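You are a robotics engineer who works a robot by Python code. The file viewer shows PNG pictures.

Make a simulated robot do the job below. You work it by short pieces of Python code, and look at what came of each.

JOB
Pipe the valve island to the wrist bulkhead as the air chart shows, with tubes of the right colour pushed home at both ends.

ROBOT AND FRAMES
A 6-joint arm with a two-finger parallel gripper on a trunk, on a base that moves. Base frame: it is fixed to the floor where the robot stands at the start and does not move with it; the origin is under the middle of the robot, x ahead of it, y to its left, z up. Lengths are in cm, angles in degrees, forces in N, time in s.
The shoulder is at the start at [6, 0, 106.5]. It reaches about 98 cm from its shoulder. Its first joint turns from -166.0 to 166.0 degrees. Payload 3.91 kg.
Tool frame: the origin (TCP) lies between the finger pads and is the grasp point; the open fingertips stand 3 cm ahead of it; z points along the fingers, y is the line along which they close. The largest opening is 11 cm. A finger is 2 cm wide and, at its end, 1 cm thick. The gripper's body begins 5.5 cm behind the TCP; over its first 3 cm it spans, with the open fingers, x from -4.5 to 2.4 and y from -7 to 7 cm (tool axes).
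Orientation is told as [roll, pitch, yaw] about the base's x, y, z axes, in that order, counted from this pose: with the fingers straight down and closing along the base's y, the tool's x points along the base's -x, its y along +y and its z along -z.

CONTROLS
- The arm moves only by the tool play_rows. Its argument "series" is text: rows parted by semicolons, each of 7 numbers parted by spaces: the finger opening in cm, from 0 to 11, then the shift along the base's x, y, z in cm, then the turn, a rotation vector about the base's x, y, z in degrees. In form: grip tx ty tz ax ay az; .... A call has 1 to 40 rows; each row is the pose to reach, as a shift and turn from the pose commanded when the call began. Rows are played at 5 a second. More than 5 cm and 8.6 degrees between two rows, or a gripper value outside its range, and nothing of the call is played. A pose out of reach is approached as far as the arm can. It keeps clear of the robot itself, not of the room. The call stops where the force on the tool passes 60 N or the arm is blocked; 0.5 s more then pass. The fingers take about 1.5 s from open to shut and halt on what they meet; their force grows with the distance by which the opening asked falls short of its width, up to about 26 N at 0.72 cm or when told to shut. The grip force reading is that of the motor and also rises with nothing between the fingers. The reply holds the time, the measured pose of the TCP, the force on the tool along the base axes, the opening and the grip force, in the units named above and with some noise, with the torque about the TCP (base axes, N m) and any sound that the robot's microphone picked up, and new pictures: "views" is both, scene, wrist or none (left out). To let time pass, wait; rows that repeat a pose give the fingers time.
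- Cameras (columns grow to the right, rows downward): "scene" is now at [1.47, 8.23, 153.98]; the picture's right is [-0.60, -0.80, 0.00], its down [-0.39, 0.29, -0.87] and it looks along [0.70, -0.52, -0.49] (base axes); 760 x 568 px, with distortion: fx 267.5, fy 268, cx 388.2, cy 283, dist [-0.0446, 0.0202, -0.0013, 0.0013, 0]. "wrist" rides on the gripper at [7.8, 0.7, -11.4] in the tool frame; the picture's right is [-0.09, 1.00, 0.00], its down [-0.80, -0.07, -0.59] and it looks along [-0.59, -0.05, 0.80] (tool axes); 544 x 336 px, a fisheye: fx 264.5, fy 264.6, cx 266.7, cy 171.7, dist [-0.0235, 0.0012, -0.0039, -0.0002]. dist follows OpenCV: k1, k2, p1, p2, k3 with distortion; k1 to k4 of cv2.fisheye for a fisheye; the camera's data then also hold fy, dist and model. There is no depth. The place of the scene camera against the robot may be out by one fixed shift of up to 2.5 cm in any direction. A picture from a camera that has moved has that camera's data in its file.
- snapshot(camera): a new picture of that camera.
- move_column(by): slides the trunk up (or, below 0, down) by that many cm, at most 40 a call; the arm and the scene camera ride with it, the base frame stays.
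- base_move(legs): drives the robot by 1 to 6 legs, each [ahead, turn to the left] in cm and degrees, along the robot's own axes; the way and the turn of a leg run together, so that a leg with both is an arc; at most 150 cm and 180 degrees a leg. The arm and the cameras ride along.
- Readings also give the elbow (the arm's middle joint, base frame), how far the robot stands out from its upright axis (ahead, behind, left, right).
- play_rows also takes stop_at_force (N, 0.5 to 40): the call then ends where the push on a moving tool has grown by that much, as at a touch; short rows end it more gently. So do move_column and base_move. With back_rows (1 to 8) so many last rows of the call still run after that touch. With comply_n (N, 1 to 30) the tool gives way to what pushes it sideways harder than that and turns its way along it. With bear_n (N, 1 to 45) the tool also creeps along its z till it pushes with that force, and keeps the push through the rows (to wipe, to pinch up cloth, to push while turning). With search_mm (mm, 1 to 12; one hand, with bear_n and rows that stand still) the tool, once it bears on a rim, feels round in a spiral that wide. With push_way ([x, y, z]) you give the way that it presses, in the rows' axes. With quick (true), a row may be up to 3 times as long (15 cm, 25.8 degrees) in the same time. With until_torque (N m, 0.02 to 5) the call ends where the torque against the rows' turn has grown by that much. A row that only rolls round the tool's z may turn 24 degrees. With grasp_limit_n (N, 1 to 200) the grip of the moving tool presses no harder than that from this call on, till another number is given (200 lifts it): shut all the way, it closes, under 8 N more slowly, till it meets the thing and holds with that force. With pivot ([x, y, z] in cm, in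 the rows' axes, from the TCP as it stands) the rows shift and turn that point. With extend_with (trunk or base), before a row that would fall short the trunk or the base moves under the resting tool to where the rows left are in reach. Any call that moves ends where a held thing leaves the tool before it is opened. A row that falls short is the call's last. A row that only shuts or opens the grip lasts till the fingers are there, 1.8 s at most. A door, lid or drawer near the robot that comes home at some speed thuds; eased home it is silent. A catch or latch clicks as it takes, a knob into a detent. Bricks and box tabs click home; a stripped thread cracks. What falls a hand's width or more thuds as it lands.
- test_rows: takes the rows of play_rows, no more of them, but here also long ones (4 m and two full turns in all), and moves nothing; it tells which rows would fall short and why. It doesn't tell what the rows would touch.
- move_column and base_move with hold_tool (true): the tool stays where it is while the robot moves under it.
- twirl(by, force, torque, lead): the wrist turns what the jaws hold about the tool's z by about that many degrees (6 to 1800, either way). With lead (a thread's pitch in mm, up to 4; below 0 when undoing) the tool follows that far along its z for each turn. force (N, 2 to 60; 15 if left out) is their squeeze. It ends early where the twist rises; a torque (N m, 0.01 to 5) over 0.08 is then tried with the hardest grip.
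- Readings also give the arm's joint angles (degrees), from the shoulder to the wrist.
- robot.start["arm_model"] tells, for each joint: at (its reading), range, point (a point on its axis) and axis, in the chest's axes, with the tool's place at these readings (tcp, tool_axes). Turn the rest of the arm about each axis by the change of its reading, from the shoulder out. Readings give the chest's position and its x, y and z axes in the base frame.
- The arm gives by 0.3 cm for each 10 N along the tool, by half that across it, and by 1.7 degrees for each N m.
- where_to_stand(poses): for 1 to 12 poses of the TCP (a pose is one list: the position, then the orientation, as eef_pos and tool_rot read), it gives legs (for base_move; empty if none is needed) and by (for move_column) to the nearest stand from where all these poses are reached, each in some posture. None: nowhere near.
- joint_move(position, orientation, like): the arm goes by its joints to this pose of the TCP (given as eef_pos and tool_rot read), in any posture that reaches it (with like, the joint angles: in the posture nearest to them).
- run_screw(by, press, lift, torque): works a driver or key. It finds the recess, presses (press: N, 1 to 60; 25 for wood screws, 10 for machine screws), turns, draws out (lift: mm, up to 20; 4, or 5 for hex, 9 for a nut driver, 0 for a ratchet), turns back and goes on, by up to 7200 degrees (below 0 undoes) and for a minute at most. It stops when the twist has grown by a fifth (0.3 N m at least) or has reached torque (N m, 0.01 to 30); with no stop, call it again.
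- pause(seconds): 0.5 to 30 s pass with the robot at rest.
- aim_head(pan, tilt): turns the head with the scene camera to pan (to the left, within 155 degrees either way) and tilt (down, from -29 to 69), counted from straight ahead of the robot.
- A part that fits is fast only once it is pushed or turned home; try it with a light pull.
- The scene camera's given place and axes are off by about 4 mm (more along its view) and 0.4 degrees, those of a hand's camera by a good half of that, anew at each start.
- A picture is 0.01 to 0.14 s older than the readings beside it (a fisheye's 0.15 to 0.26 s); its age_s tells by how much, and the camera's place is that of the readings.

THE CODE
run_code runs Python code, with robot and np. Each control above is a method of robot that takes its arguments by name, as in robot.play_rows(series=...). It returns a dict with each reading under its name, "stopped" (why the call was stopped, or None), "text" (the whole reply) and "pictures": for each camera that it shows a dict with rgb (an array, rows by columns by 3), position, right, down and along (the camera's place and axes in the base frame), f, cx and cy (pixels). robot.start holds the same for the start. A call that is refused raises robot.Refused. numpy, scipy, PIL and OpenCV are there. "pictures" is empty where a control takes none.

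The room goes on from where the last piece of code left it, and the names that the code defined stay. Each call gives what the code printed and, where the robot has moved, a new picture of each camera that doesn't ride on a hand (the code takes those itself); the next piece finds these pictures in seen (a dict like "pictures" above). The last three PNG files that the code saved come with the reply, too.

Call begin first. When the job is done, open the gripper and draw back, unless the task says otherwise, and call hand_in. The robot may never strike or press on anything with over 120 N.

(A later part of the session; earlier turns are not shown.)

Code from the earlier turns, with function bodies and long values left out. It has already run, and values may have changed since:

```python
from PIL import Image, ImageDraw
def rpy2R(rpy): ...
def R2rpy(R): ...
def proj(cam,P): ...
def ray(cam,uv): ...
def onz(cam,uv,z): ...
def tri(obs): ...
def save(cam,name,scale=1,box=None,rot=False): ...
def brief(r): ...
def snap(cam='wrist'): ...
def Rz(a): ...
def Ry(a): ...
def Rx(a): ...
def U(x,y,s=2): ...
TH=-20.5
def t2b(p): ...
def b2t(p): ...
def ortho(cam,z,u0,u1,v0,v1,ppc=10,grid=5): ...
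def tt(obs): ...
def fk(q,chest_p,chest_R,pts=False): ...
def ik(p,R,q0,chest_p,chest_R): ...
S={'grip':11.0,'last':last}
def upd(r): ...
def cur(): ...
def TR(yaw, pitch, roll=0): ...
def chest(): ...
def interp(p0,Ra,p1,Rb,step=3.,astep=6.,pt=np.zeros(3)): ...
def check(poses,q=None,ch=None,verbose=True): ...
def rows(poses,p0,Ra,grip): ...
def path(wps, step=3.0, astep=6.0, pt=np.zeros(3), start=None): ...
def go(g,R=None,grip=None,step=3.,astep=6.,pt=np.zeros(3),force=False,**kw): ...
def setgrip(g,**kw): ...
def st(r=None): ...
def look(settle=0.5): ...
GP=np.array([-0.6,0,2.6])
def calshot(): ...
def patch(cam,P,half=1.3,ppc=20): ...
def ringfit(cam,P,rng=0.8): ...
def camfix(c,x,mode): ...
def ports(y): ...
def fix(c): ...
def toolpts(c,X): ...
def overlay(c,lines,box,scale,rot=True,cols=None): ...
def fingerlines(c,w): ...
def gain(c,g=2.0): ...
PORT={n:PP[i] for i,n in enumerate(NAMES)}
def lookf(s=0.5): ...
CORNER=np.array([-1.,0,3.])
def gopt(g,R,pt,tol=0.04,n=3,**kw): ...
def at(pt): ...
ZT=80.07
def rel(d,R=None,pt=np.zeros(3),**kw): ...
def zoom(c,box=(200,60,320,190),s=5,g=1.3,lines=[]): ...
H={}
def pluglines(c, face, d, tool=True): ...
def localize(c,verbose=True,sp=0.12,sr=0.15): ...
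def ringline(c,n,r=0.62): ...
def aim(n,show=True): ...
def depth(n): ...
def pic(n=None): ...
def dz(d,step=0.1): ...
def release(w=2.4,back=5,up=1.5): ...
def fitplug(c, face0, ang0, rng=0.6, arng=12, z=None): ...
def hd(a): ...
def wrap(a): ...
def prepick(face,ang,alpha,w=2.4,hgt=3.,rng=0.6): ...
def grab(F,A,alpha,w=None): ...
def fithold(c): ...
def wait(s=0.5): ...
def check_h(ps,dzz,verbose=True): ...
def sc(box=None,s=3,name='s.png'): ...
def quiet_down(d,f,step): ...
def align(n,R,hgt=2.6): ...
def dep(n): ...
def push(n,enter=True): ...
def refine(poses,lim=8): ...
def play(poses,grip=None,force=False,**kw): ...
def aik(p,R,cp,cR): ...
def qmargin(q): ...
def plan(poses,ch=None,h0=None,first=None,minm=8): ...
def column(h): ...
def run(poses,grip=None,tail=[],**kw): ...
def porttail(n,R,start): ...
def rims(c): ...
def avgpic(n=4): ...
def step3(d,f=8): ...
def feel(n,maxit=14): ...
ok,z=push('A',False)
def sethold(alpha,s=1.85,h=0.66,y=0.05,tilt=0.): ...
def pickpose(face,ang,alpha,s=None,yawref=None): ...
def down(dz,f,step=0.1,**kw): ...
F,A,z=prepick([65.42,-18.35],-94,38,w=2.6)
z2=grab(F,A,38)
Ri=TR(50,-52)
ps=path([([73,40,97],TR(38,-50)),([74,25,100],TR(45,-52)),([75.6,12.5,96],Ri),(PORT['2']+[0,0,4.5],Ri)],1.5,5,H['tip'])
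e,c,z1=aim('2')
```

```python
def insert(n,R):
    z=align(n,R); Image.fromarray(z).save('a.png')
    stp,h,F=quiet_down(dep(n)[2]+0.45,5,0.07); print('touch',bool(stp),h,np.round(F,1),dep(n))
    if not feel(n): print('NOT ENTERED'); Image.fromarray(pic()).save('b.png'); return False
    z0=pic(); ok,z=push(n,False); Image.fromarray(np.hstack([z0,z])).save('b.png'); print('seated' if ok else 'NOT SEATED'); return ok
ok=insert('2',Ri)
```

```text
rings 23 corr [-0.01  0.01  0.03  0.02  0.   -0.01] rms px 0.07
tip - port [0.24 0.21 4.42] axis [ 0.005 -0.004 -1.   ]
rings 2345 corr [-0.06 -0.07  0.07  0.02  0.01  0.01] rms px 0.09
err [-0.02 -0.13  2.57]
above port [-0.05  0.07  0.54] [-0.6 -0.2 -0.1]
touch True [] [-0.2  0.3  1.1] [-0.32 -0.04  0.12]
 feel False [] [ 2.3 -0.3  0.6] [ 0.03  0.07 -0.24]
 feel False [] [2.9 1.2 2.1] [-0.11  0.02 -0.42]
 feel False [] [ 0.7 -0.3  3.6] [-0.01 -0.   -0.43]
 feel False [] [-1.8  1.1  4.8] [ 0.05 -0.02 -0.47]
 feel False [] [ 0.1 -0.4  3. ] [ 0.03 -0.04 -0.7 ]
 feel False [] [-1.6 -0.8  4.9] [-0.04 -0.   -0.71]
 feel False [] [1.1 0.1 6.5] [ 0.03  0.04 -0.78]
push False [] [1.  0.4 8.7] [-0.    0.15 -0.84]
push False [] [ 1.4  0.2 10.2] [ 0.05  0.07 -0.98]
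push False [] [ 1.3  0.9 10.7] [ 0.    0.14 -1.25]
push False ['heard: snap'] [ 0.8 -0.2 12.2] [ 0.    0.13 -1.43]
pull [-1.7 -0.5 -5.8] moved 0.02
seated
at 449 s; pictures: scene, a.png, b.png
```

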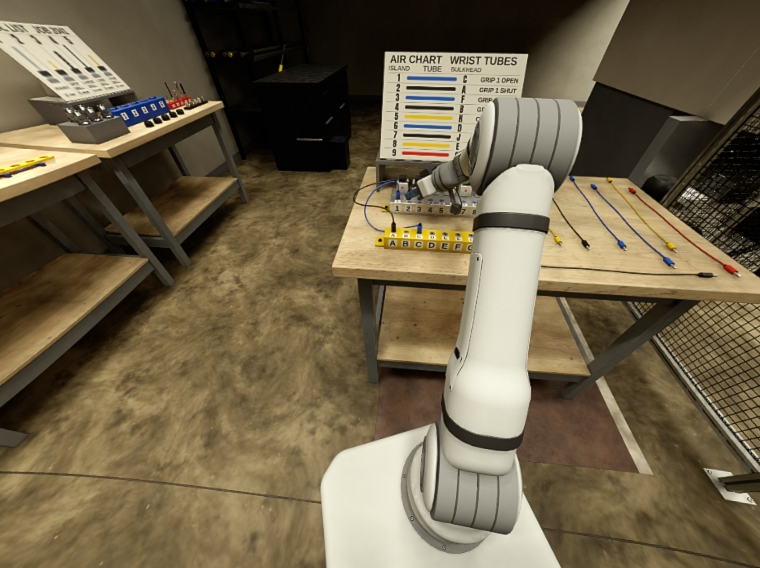

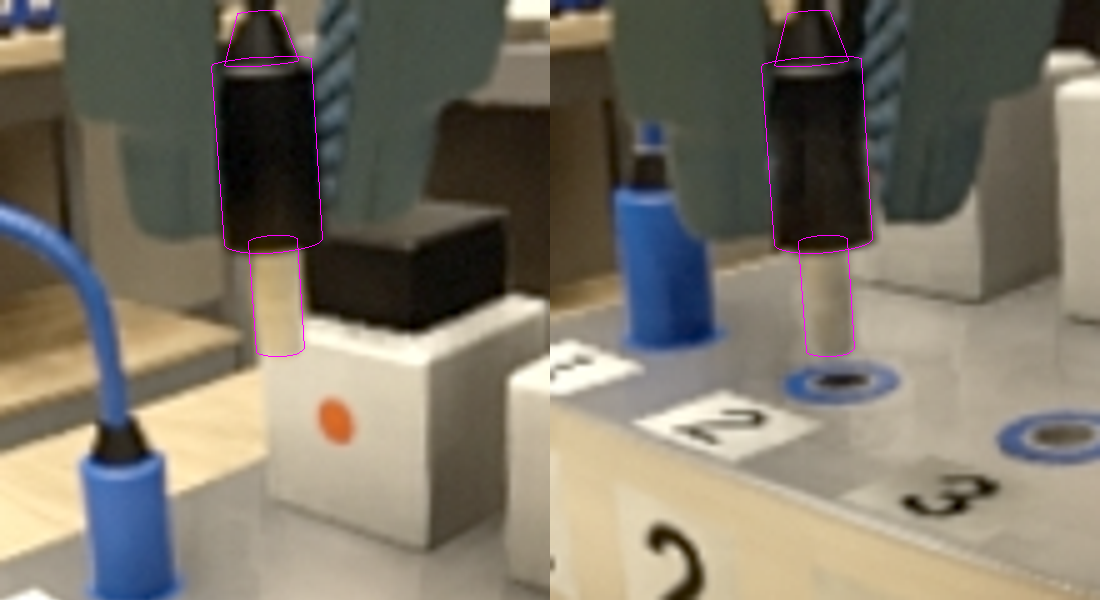

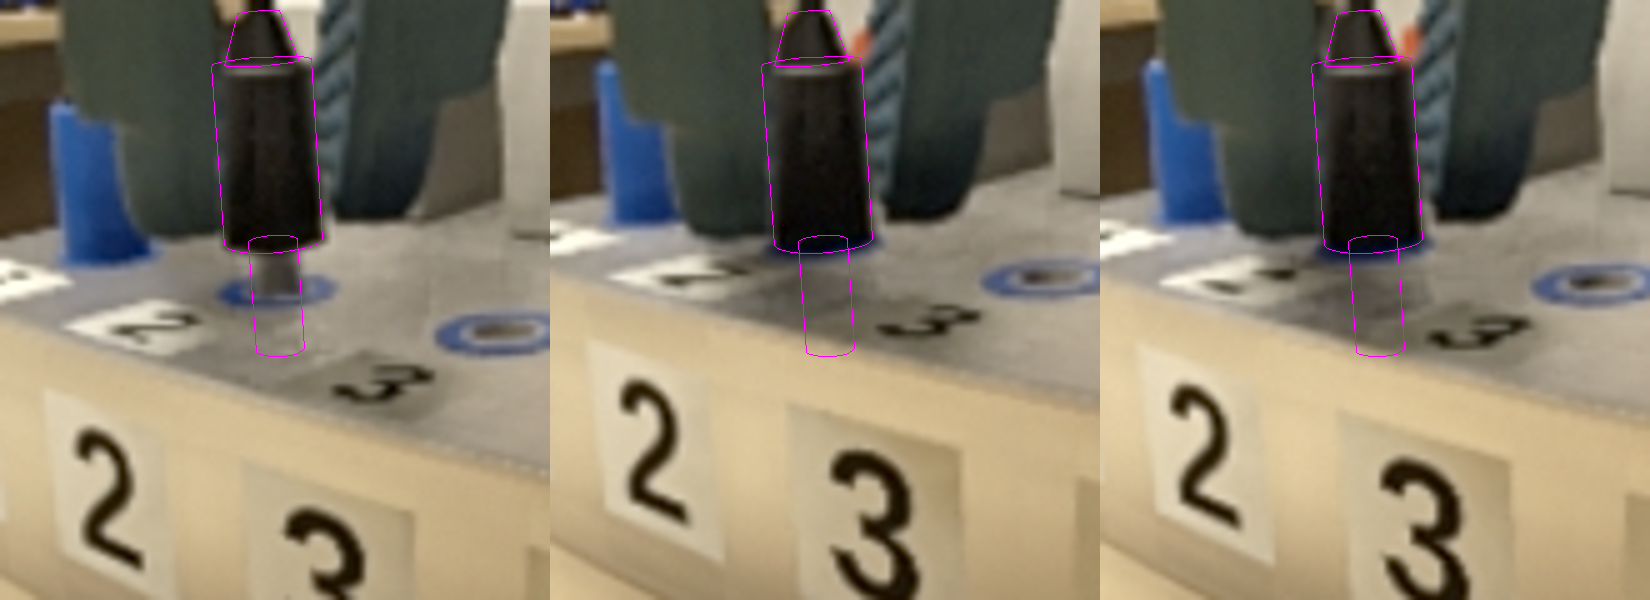

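```python
release(2.2,4,3)
ps=path([([68,2,100],TR(40,-40)),([58,8,104],TR(0,-12))],2.5,6,GP); run(ps,grip=10)
c=lookf(); save(c,'a.png',2,rot=True)
ps=path([([64,-35,112],TR(0,-5))],3,6,GP); run(ps)
c=lookf(); save(c,'b.png',2,rot=True); ov=c
```

```text
t 452.2 p [71.72  7.67 89.85] rpy [  0.  -52.2  50.4] F [ 0.7  0.5 -0.4] T [ 0.   -0.01 -0.02] w 2.16 0.0 q [27.5, 27.0, 0.0, 90.8, 62.8, 48.4, -95.9] stop None
  >> joints allow a turn about the tool's z of: [260.0, -70.0]
plan [82] cost 0.0 margin 35
plan [82, 104] cost 3.6 margin 23
at 465 s; pictures: scene, a.png, b.png
```

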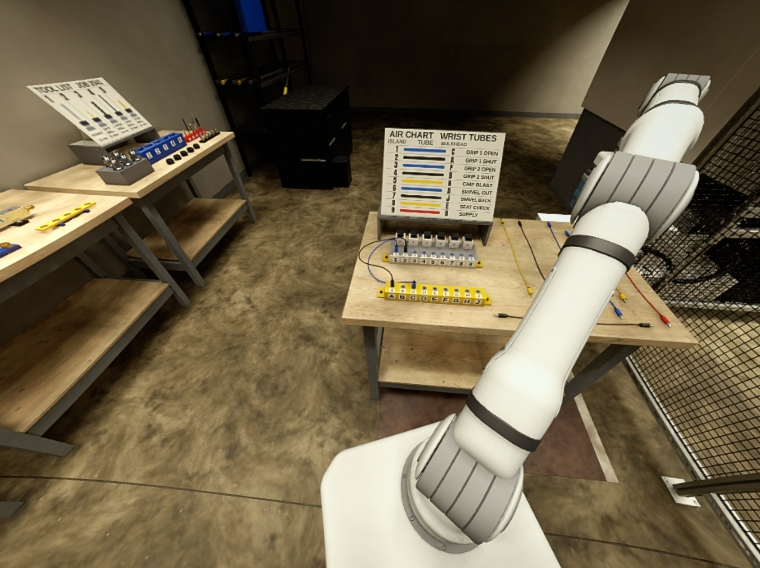

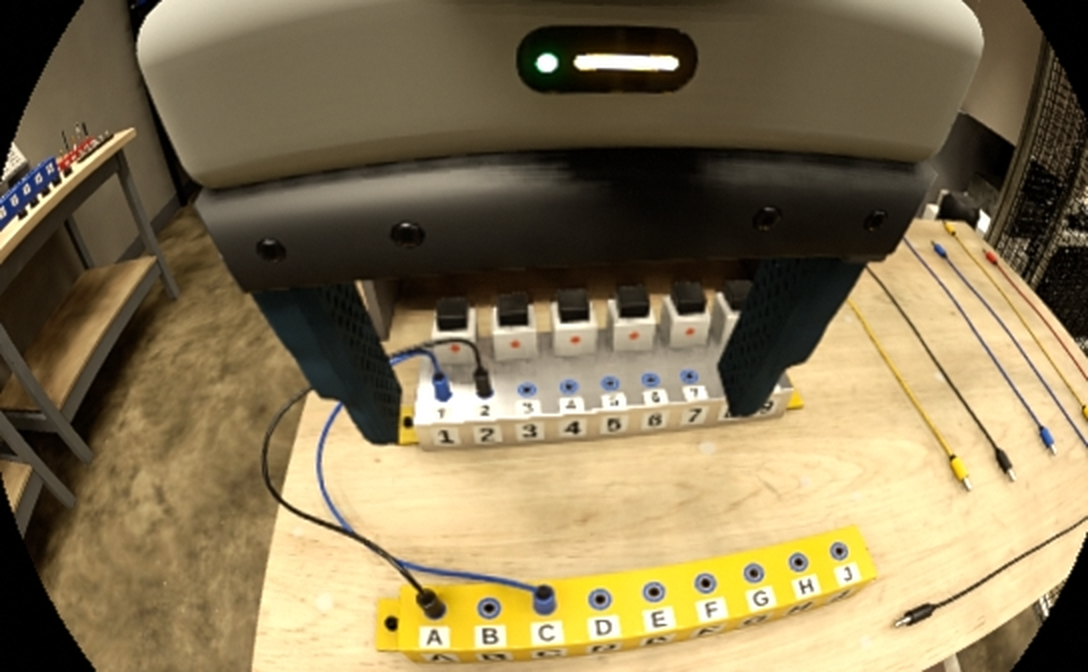

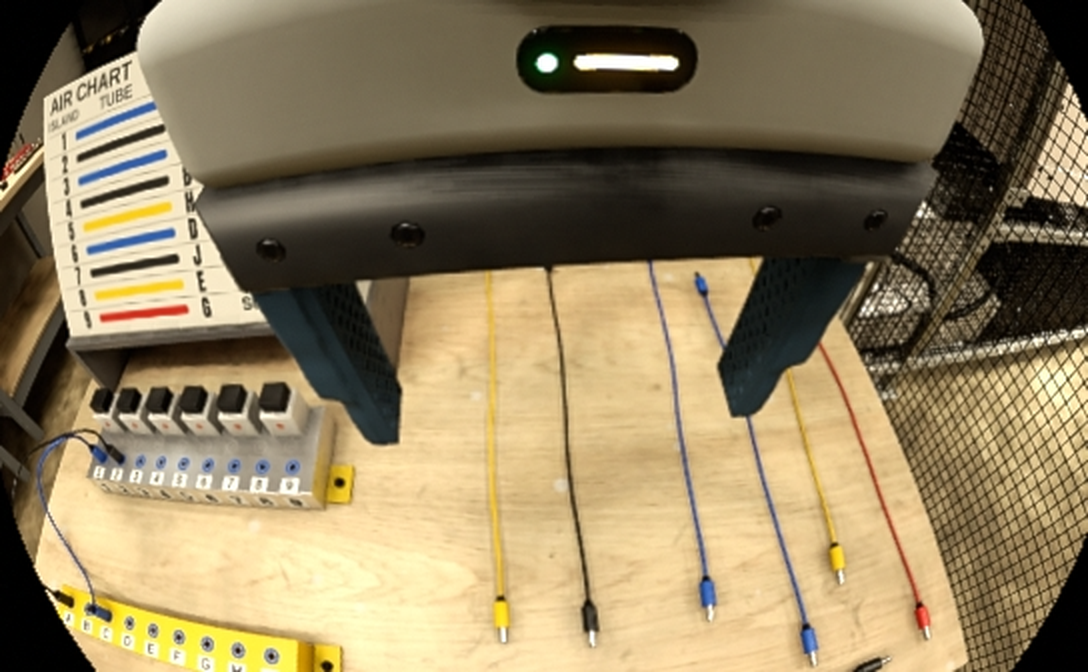

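```python
ortho(ov,80.65,45,100,-78,-12,16,5).save('a.png')
ps=path([([45,-10,112],TR(0,0))],3,6,GP); run(ps)
def basepose():
    cp,cR=chest(); return np.round(b2t(cp),1), round(float(np.degrees(np.arctan2(cR[1,0],cR[0,0]))-TH),1)
print(basepose())
r=upd(robot.base_move(legs=[[0,-90.5],[26.5,0],[0,70]])); st(); print(basepose(), r['robot x, y, heading'])
```

```text
plan [103] cost 0.0 margin 31
(array([  0. ,  -0. , 103.4]), 20.5)
t 478.2 p [ 47.66 -50.14 114.55] rpy [  0.   -0.2 -20.6] F [-0.1 -0.1 -0.3] T [-0.01  0.05  0.  ] w 9.96 0.1 q [37.3, 0.8, 0.0, 107.8, -0.1, 71.2, -16.6] stop None
(array([  9.5, -25.6, 103.4]), -0.1) [-0.52, -27.37, -20.8]
at 478 s; pictures: scene, a.png
```

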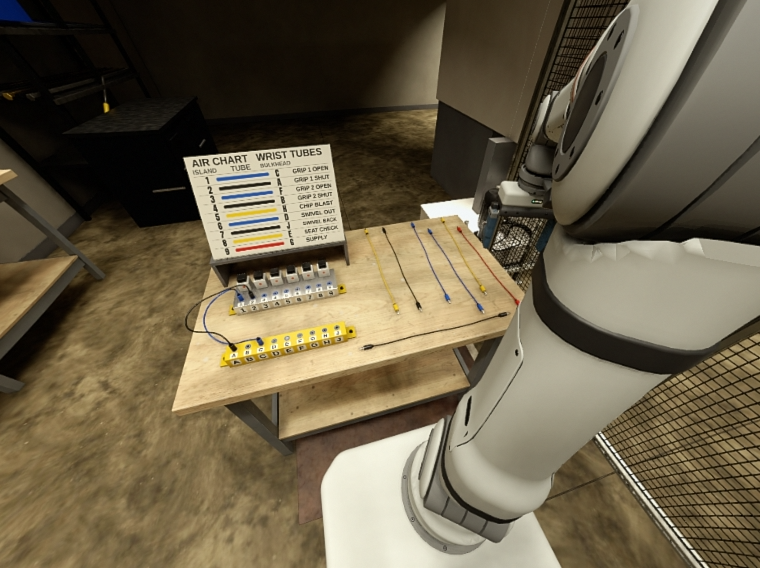

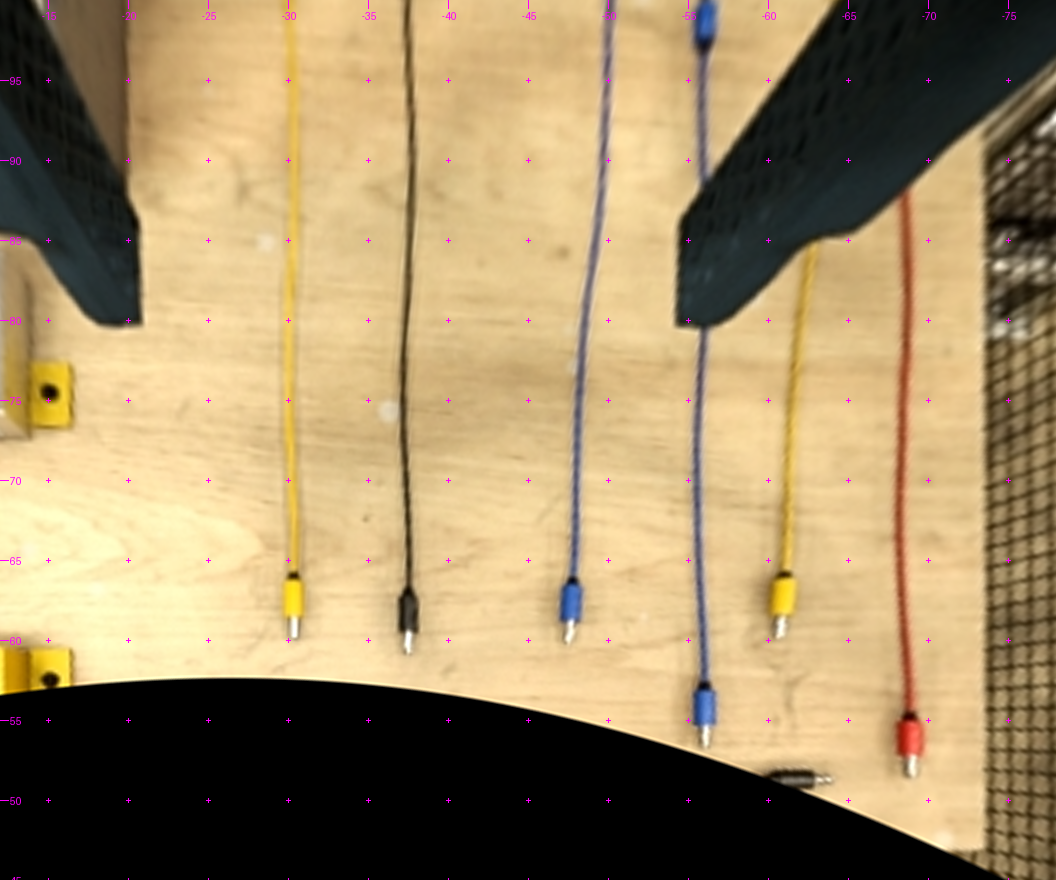

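```python
upd(robot.aim_head(pan=10,tilt=45))
run(path([([63,-10,98],TR(0,5))],3,6,GP)); c=lookf(); c2,x=localize(c,sp=1.0,sr=1.0)
run(path([([63,-40,98],TR(0,15)),([63,-47.6,88],TR(-3,30))],3,6,CORNER),grip=3)
c=lookf(); F,A,s_=fitplug(c,[61.2,-47.6],177,1.0,12); print(F,A,s_)
F,A,z=prepick(F[:2],A,35,w=2.6); Image.fromarray(z).save('a.png'); st()
```

```text
plan [103] cost 0.0 margin 32
rings 789BDEFGHJ corr [ 0.15 -0.08 -0.03  0.09 -0.28  0.12] rms px 0.09
plan [103] cost 0.0 margin 34
[ 61.338 -47.375  80.67 ] 176.46249966882323 112.81005509491939
plug face [ 61.26 -47.42  80.67] ang 175.6 score 126
t 489.2 p [ 64.21 -47.51  86.06] rpy [-0.1 34.9 -3.5] F [ 0.  -0.6  0.3] T [ 0.02 -0.03  0.  ] w 2.58 0.1 q [20.5, 53.0, 0.0, 78.1, -9.8, 82.7, -12.9] stop None
at 489 s; pictures: scene, a.png
```

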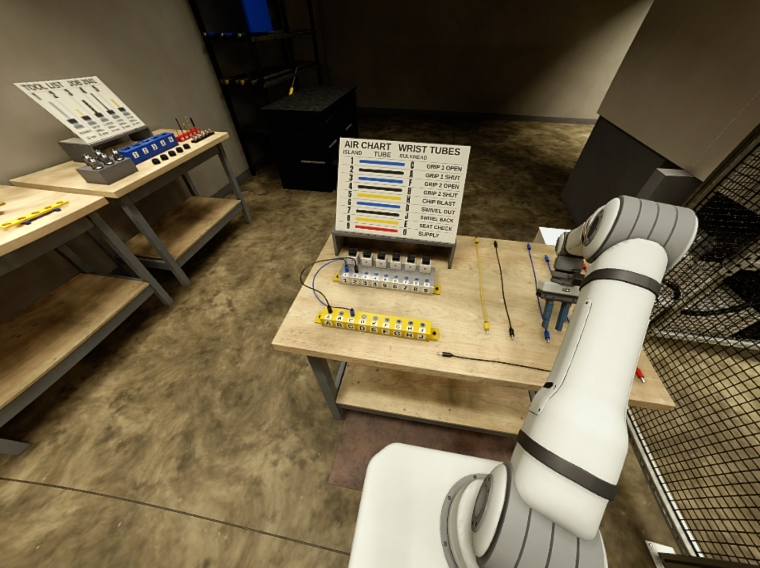

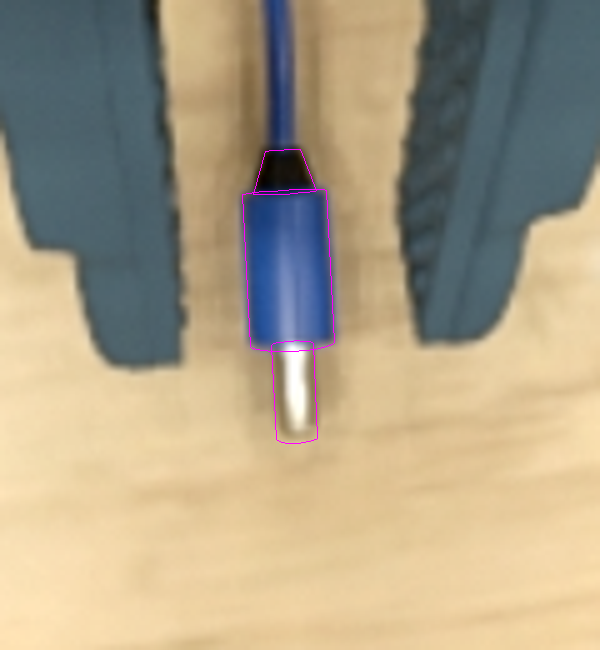

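```python
z2=grab(F,A,35)
if z2 is not None:
    Image.fromarray(z2).save('a.png'); rel([0,0,3],step=1)
    ps=path([([60,-47.5,92],TR(-3,28)),([61,-48,108],TR(0,12)),([62,-48,125],TR(0,-10))],1.5,4,H['tip']); run(ps); wait(1.5)
    ps=path([([60,-21,125],TR(0,-10))],1.2,4,H['tip']); run(ps); wait(2); st()
    c=lookf(); fithold(c); save(c,'b.png',2,rot=True); sc((290,60,620,370))
```

```text
plug face [ 61.36 -47.17  80.67] ang 175.6 score 97
touch z 79.99
t 497.7 p [ 64.18 -47.7   83.03] rpy [-0.2 34.9 -4.5] F [-0.1  0.2  0.4] T [0. 0. 0.] w 1.15 26.5 q [20.8, 56.0, 0.0, 77.6, -9.5, 80.4, -12.0] stop None
hold s 1.94 (planned 1.94) score 102
plan [103] cost 0.0 margin 26
plan [103] cost 0.0 margin 27
t 514.2 p [ 61.22 -20.96 129.8 ] rpy [ 0.3 -9.8  0.1] F [ 0.1 -0.1 -0.1] T [-0.03  0.05 -0.03] w 1.15 26.0 q [-5.9, 3.1, 0.0, 82.1, -0.7, 85.0, 5.8] stop None
hold s 1.92 (planned 1.94) score 178
at 515 s; pictures: scene, a.png, b.png, s.png
```

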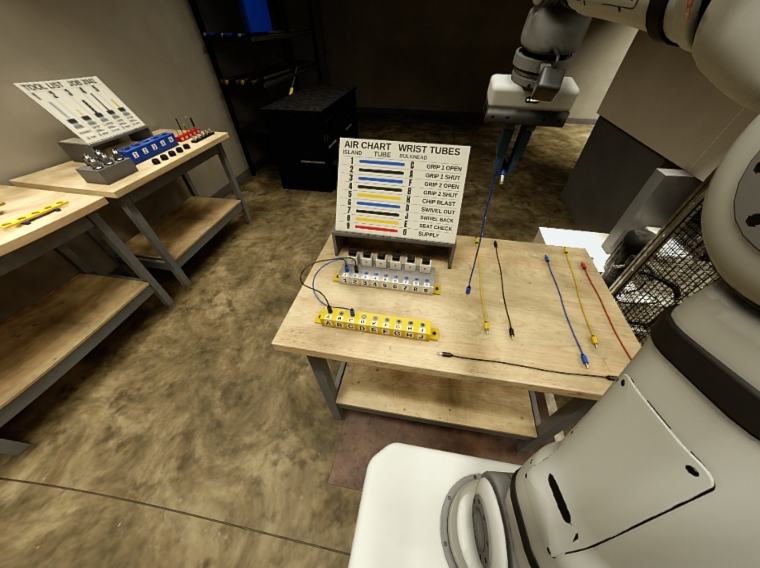

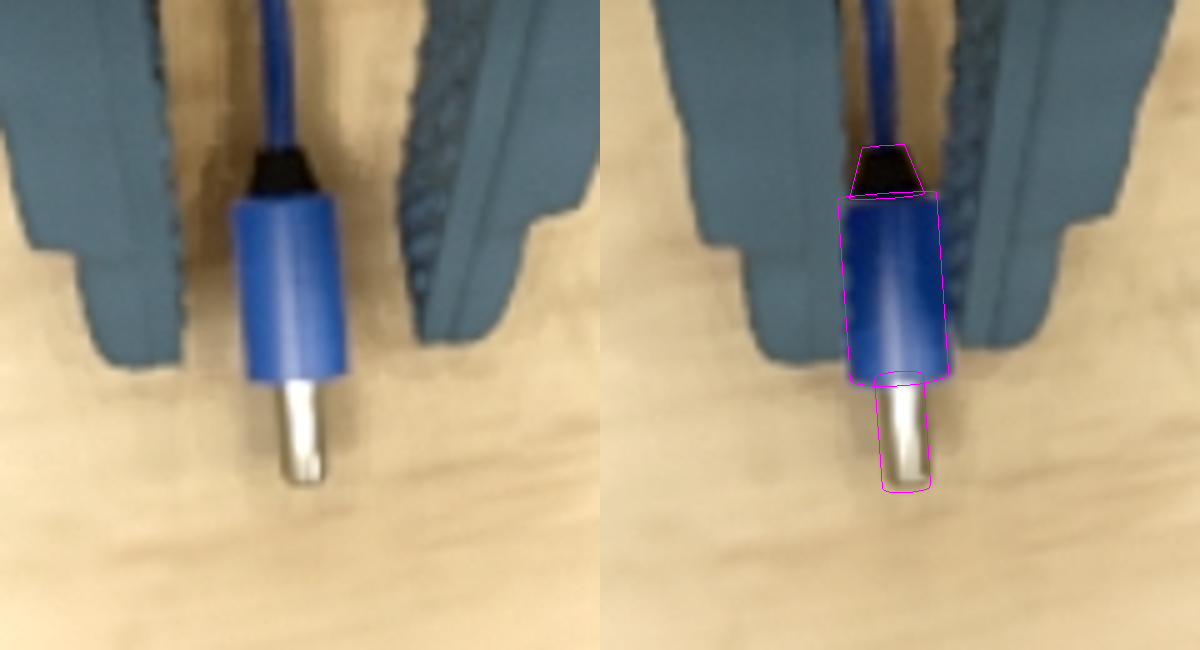

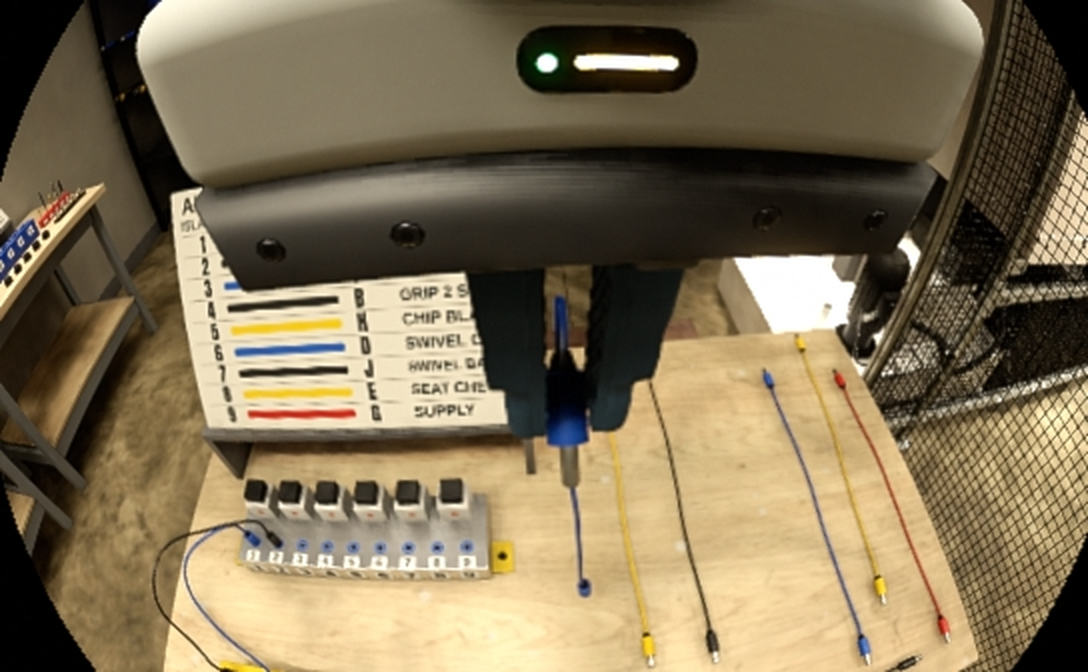

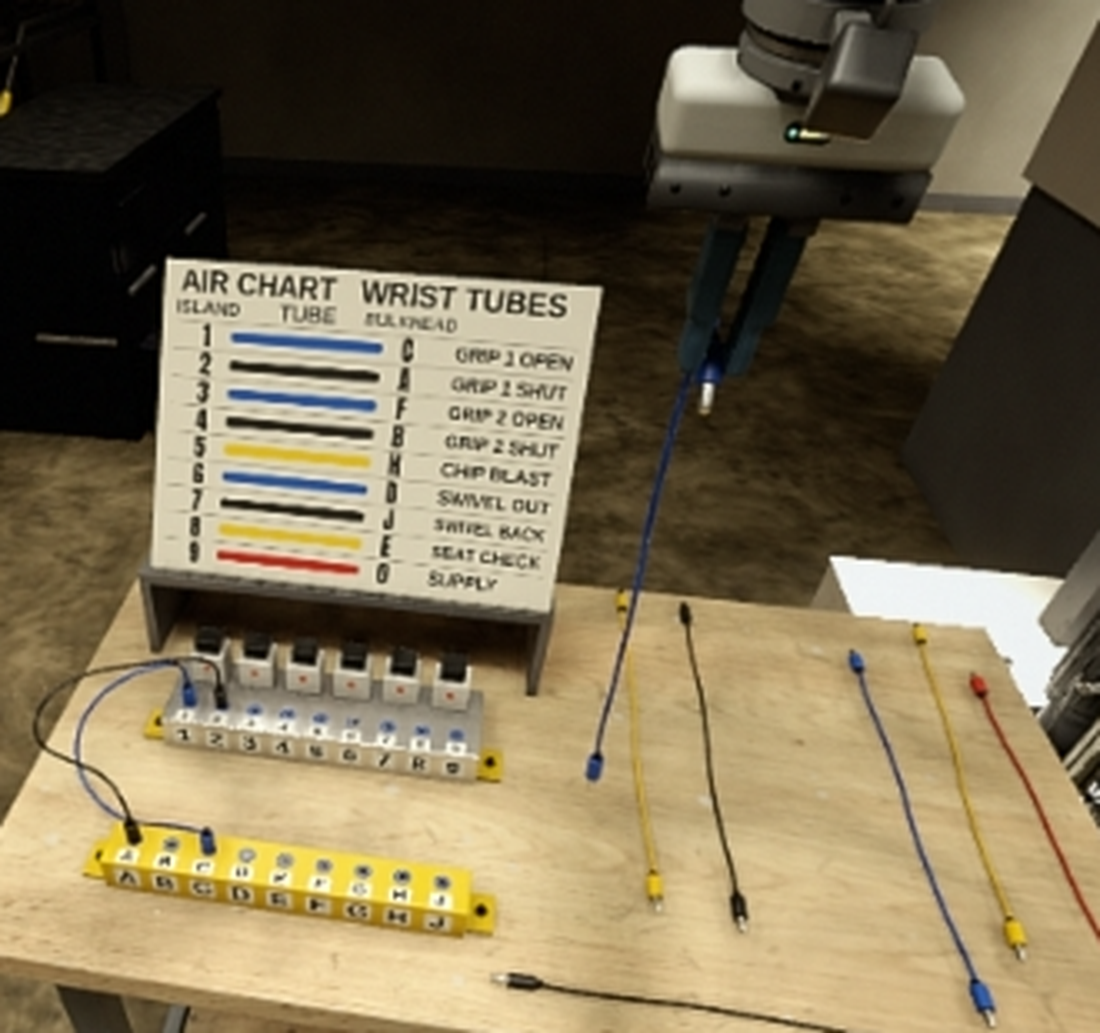

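```python
Ri=TR(0,-55)
ps=path([([58,-19,119],TR(0,-10)),([58,-17,114],TR(0,-12)),([59,-7,108],TR(0,-22)),([60,5,102],TR(0,-38))],1.2,4,H['tip'])
run(ps); wait(1); c=lookf(); save(c,'a.png',2,rot=True)
ps=path([([59,3,95],TR(0,-52)),(PORT['F']+[0,0,4.5],Ri)],1.2,4,H['tip'])
run(ps,tail=porttail('F',Ri,ps[-1])); wait(1); st()
e,c,z1=aim('F'); save(c,'b.png',2,rot=True); sc()
```

```text
plan [103] cost 0.0 margin 30
plan [103, 74] cost 3.9 margin 21
t 535.7 p [55.26 -1.13 92.78] rpy [  0.3 -55.2  -0.2] F [ 0.1 -0.1 -0.1] T [-0.01 -0.   -0.01] w 1.15 25.5 q [-46.7, -9.1, 0.0, 119.4, -60.4, 43.2, 83.2] stop None
rings BDEFGHJ corr [ 0.04 -0.05  0.   -0.03 -0.01 -0.03] rms px 0.04
tip - port [ 0.02 -0.07  4.48] axis [ 0.005  0.003 -1.   ]
at 536 s; pictures: scene, a.png, b.png, s.png
```

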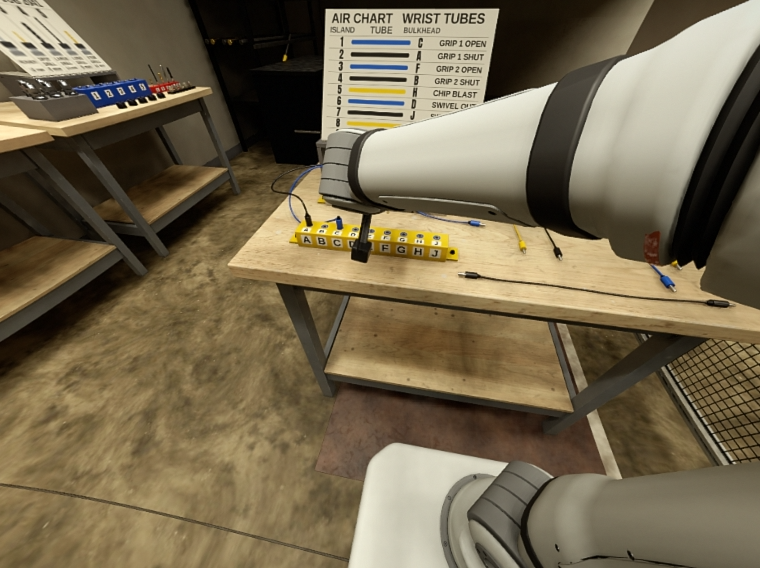

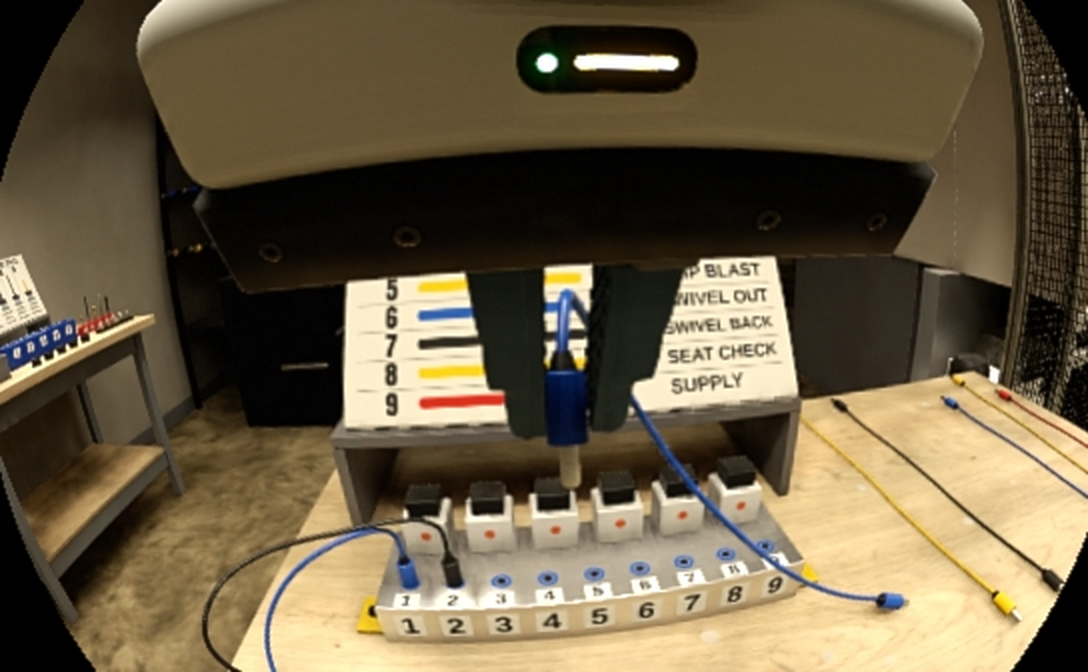

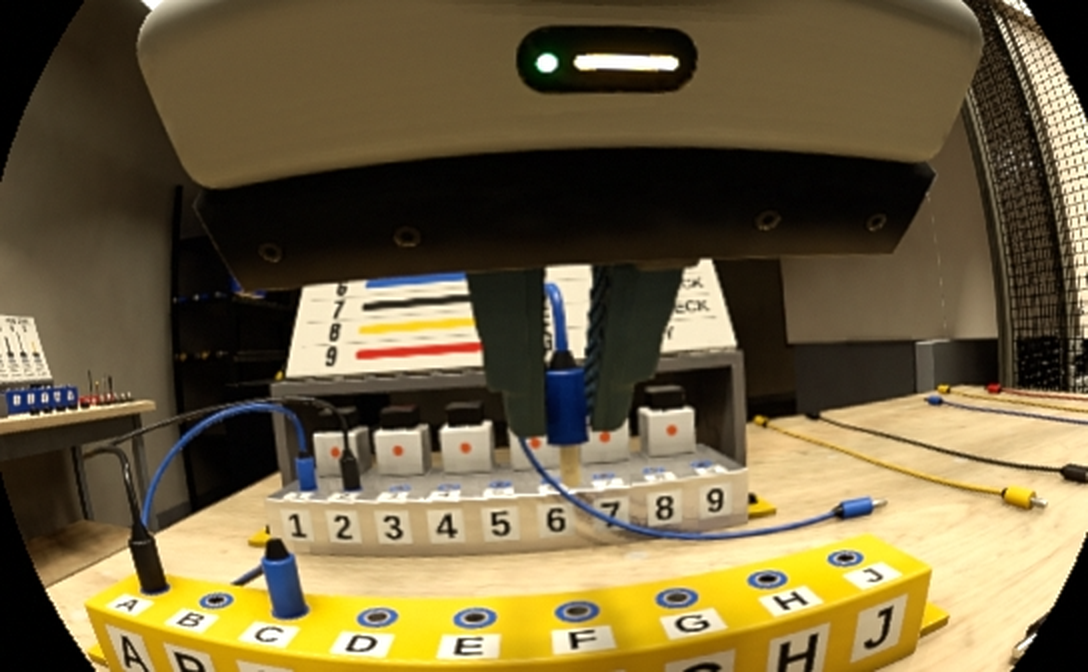

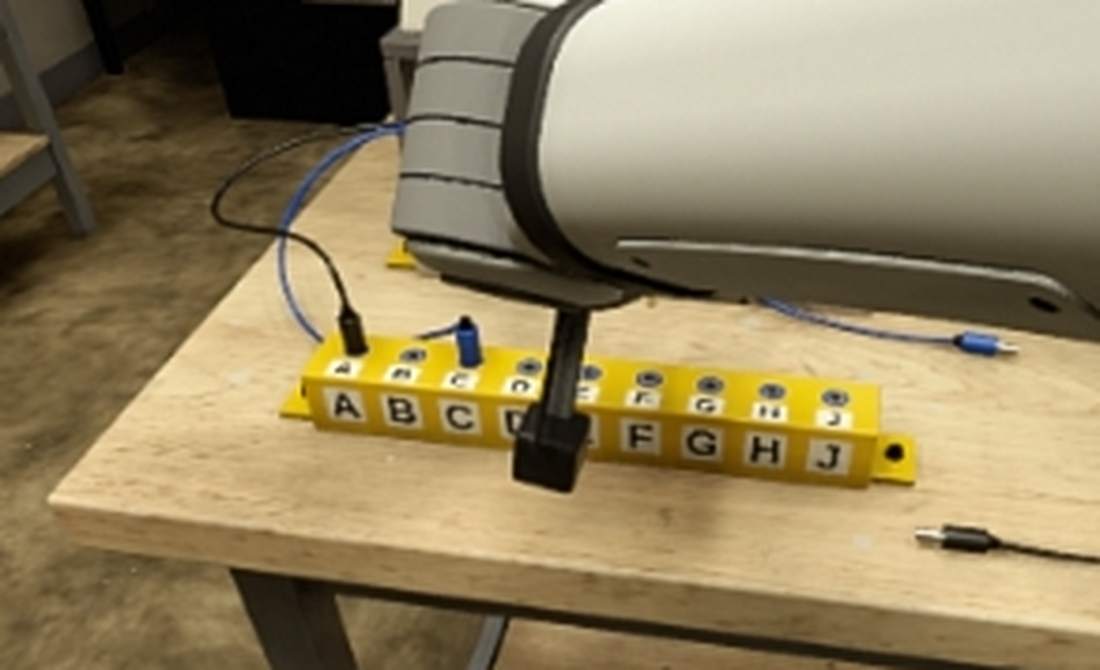

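```python
ok=insert('F',Ri)
if ok:
    release(2.2,4,3)
    ps=path([([52,-3,99],TR(10,-40)),([58,-14,101],TR(50,-5)),([68,-19,90],TR(88,28))],2.5,6,CORNER); run(ps,grip=3)
    c=lookf(); ortho(c,80.65,58,78,-32,-8,35,1).save('c.png')
```

```text
rings BDEFGHJ corr [ 0.04 -0.04 -0.   -0.04 -0.01 -0.03] rms px 0.05
tip - port [ 0.02 -0.07  4.47] axis [ 0.005  0.003 -1.   ]
rings BDEFGHJ corr [-0.07 -0.06  0.17 -0.02  0.01  0.04] rms px 0.06
err [0.08 0.04 2.62]
above port [-0.21  0.11  0.55] [-0.2 -0.2 -0.4]
touch True [] [ 0.4 -0.1  0.6] [-0.12 -0.09 -0.47]
 feel False [] [ 0.4 -0.1  5.1] [-0.12 -0.08 -0.48]
 feel False [] [0.4 0.1 4.8] [-0.12 -0.08 -0.48]
 feel False [] [ 0.7 -0.   3. ] [ 0.04 -0.14 -0.56]
 feel False [] [-1.4 -0.5  6.4] [-0.14 -0.06 -0.69]
 feel False [] [ 0.9 -0.3  7.4] [-0.15 -0.05 -0.71]
 feel False [] [1.  0.1 7.1] [-0.15 -0.05 -0.71]
 feel False [] [ 1.  -0.1  7. ] [-0.15 -0.05 -0.71]
 feel False [] [1.1 0.1 7.2] [-0.15 -0.05 -0.72]
 feel False [] [ 0.9 -0.1  7. ] [-0.15 -0.05 -0.72]
 feel False [] [-0.9 -0.7  7.2] [-0.13 -0.05 -0.72]
 feel False [] [-1.9  1.4  5.3] [-0.13 -0.06 -0.73]
push False [] [-1.   1.3  9.5] [-0.12 -0.03 -0.85]
push False [] [-1.   1.4 13.4] [-0.07  0.03 -0.98]
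push False ['heard: snap'] [-2.   1.  10.9] [-0.08 -0.01 -1.4 ]
seat False [] [-4.1  0.2 11.5] [-0.07 -0.01 -1.4 ]
pull [-3.1 -0.2 -5.5] moved 0.08
seated
t 581.5 p [51.33 -1.04 90.  ] rpy [  0.  -54.9  -0.3] F [0.2 0.3 0.8] T [0.   0.   0.03] w 2.15 0.2 q [-52.0, -11.3, 0.0, 125.6, -63.9, 46.1, 91.4] stop None
  >> joints allow a turn about the tool's z of: [80.0, -260.0]
plan [74] cost 1.1 margin 15
at 589 s; pictures: scene, a.png, b.png, c.png
```

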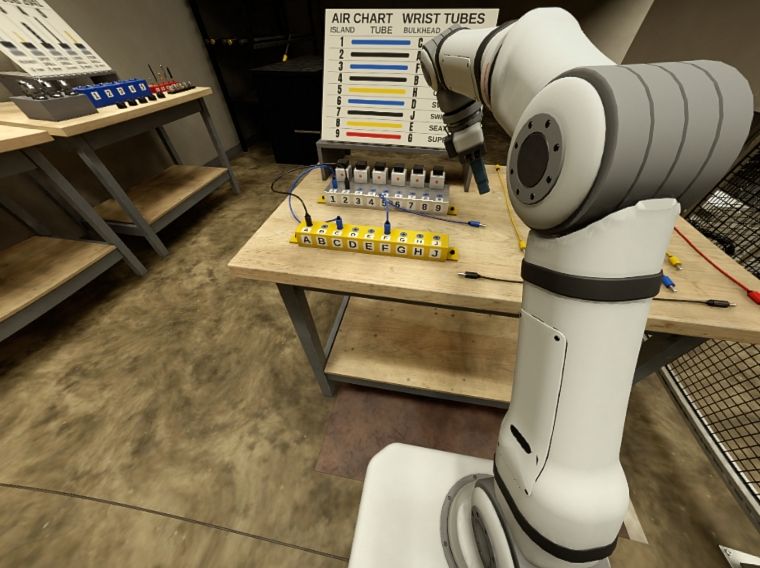

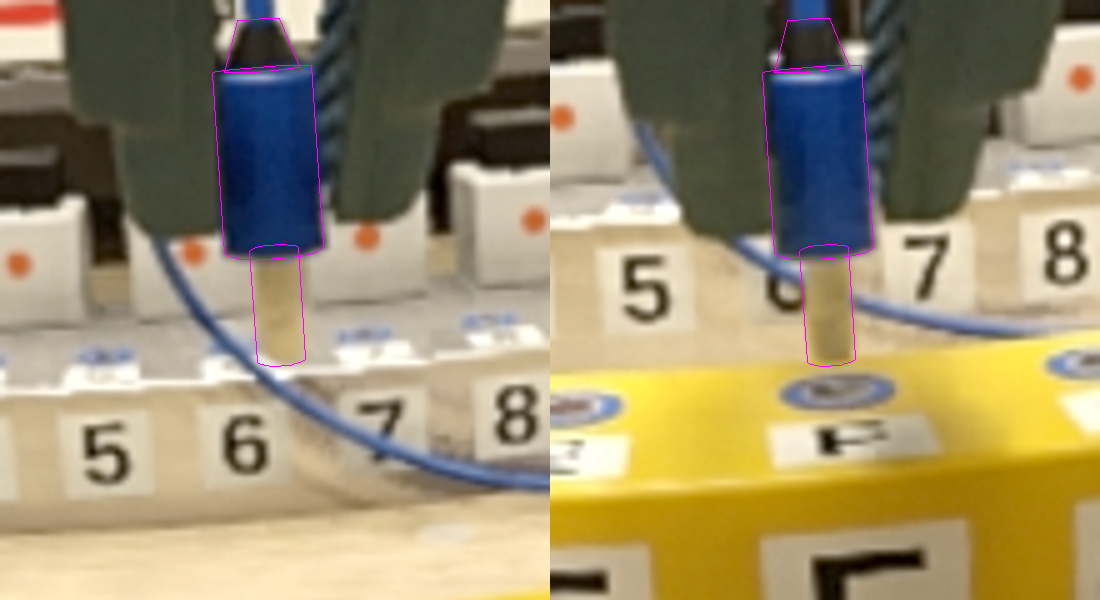

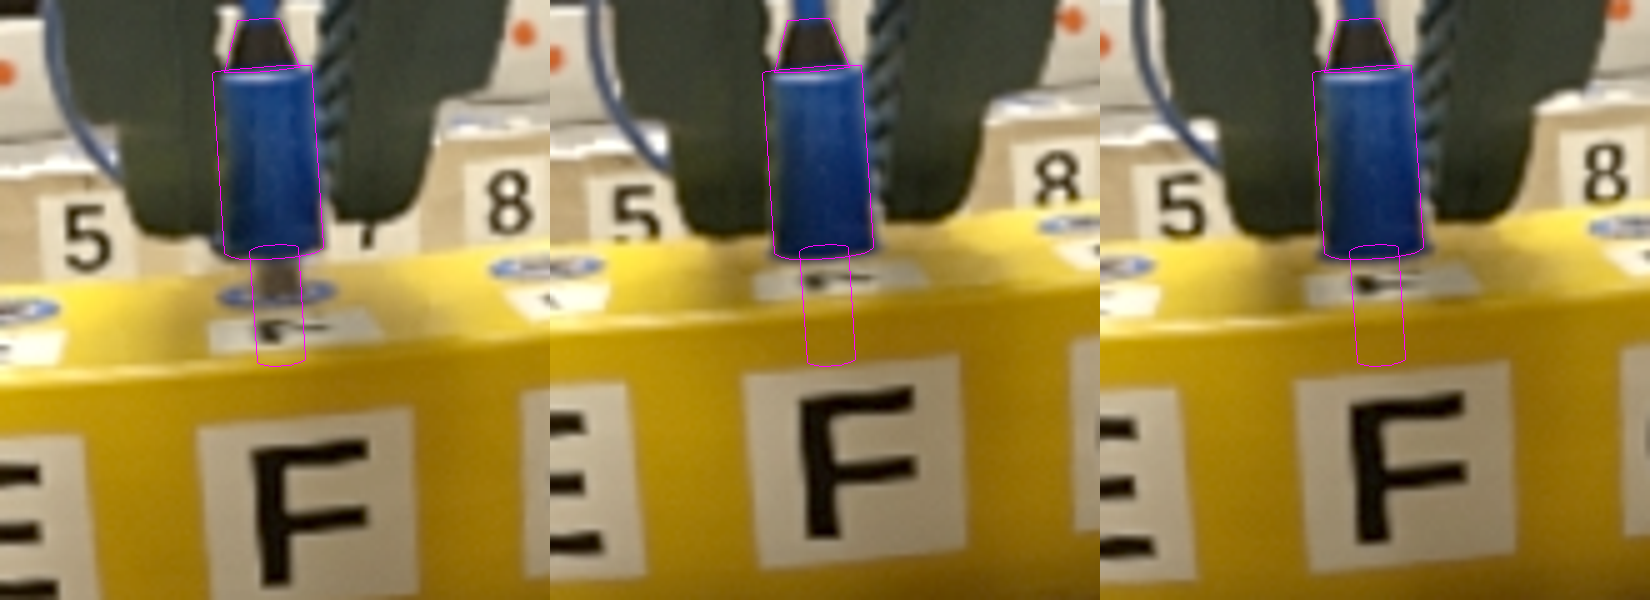

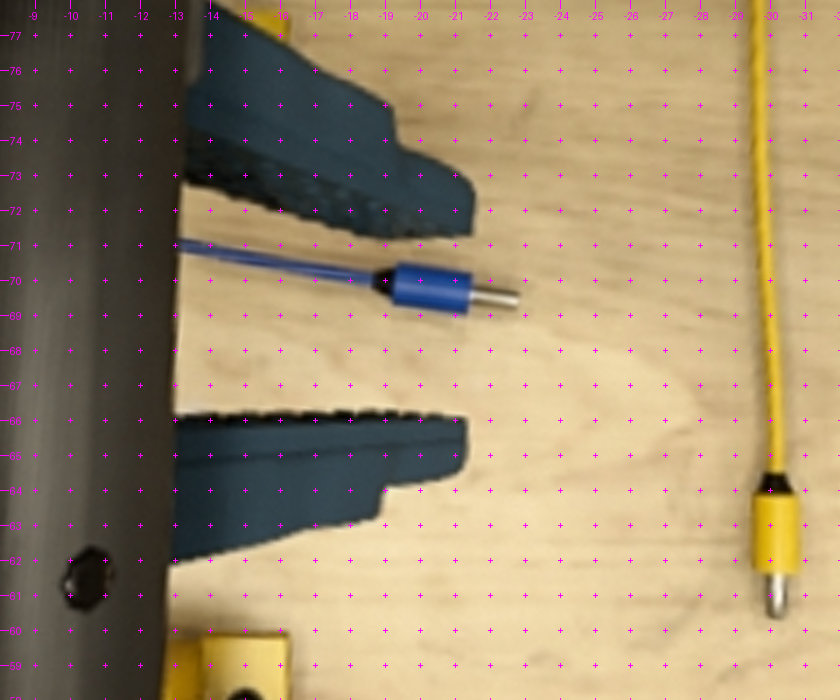

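```python
def feel(n,maxit=14):
    F=b2t(wait(1.0)['mean force'])
    for i in range(maxit):
        d=dep(n)[2]
        if d<-0.72 or (d<-0.55 and F[2]>5 and np.linalg.norm(F[:2])<2): return True
        lat=np.clip(F[:2]*0.04,-0.15,0.15) if np.linalg.norm(F[:2])>0.9 else np.zeros(2)
        dn=0.2 if F[2]<3.5 else (0.1 if F[2]<6.5 else 0.0)
        if dn==0 and not lat.any(): return d<-0.4
        stp,h,F=step3([lat[0],lat[1],-dn],12); print(' feel',stp,h,np.round(F,1),dep(n))
    return dep(n)[2]<-0.4
F,A,z=prepick([69.62,-21.4],-98,36,w=2.6)
z2=grab(F,A,36)
if z2 is not None:
    rel([0,1,3],step=1); c=lookf(); fithold(c)
    Image.fromarray(np.hstack([z2,zoom(c,lines=pluglines(c,H['face'],H['d']))])).save('a.png')
    Ri=TR(60,-54)
    ps=path([([69,-16,94],TR(82,5)),([69,-3,104],TR(65,-35)),([70,16,104],TR(55,-48)),([70,24,100],TR(50,-50))],2,5,H['tip']); run(ps)
    ps=path([([70,31,96],TR(50,-50))],0.5,3,H['tip']); run(ps,stop_at_force=2.5); wait(1); st()
    ps=path([([73,24,100],TR(55,-52)),([75.6,10,97],Ri),(PORT['3']+[0,0,4.5],Ri)],1.5,5,H['tip'])
    run(ps,tail=porttail('3',Ri,ps[-1])); wait(1); st()
    e,c,z1=aim('3'); save(c,'b.png',2,rot=True); sc()
```

```text
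plug face [ 69.55 -21.45  80.67] ang -98.7 score 167
plug face [ 69.58 -21.46  80.67] ang -99.0 score 164
touch z 80.09
t 600.1 p [ 69.87 -18.62  83.12] rpy [ 0.  35.8 80.7] F [0.1 0.4 0.3] T [ 0.05 -0.01  0.01] w 1.15 25.6 q [-18.4, 29.3, 0.0, 77.2, -31.3, 91.7, -58.2] stop None
hold s 1.84 (planned 1.92) score 159
hold s 1.84 (planned 1.84) score 197
plan [74] cost 1.6 margin 13
plan [74] cost 0.0 margin 29
STOPPED: stopped in row 13: the force on the tool changed by as much as was asked; the commanded pose now lies on the row's line, as far along as the tool got
t 613.1 p [ 68.95  26.8  101.87] rpy [  0.2 -49.7  50.3] F [-0.4 -1.7 -1.2] T [ 0.02 -0.02  0.09] w 1.15 26.0 q [-42.8, 29.5, 0.0, 53.0, 7.8, 48.2, -10.0] stop None
plan [74] cost 0.0 margin 30
t 618.5 p [74.48  7.02 92.72] rpy [  0.  -54.   59.6] F [ 0.1  0.2 -0.4] T [ 0.01 -0.02 -0.02] w 1.15 25.4 q [-19.9, 19.5, 0.0, 84.4, 50.8, 41.6, -68.5] stop None
rings 34 corr [ 0.01  0.03  0.04  0.02 -0.   -0.02] rms px 0.07
tip - port [ 0.02 -0.06  4.49] axis [ 0.  0. -1.]
at 619 s; pictures: scene, a.png, b.png, s.png
```

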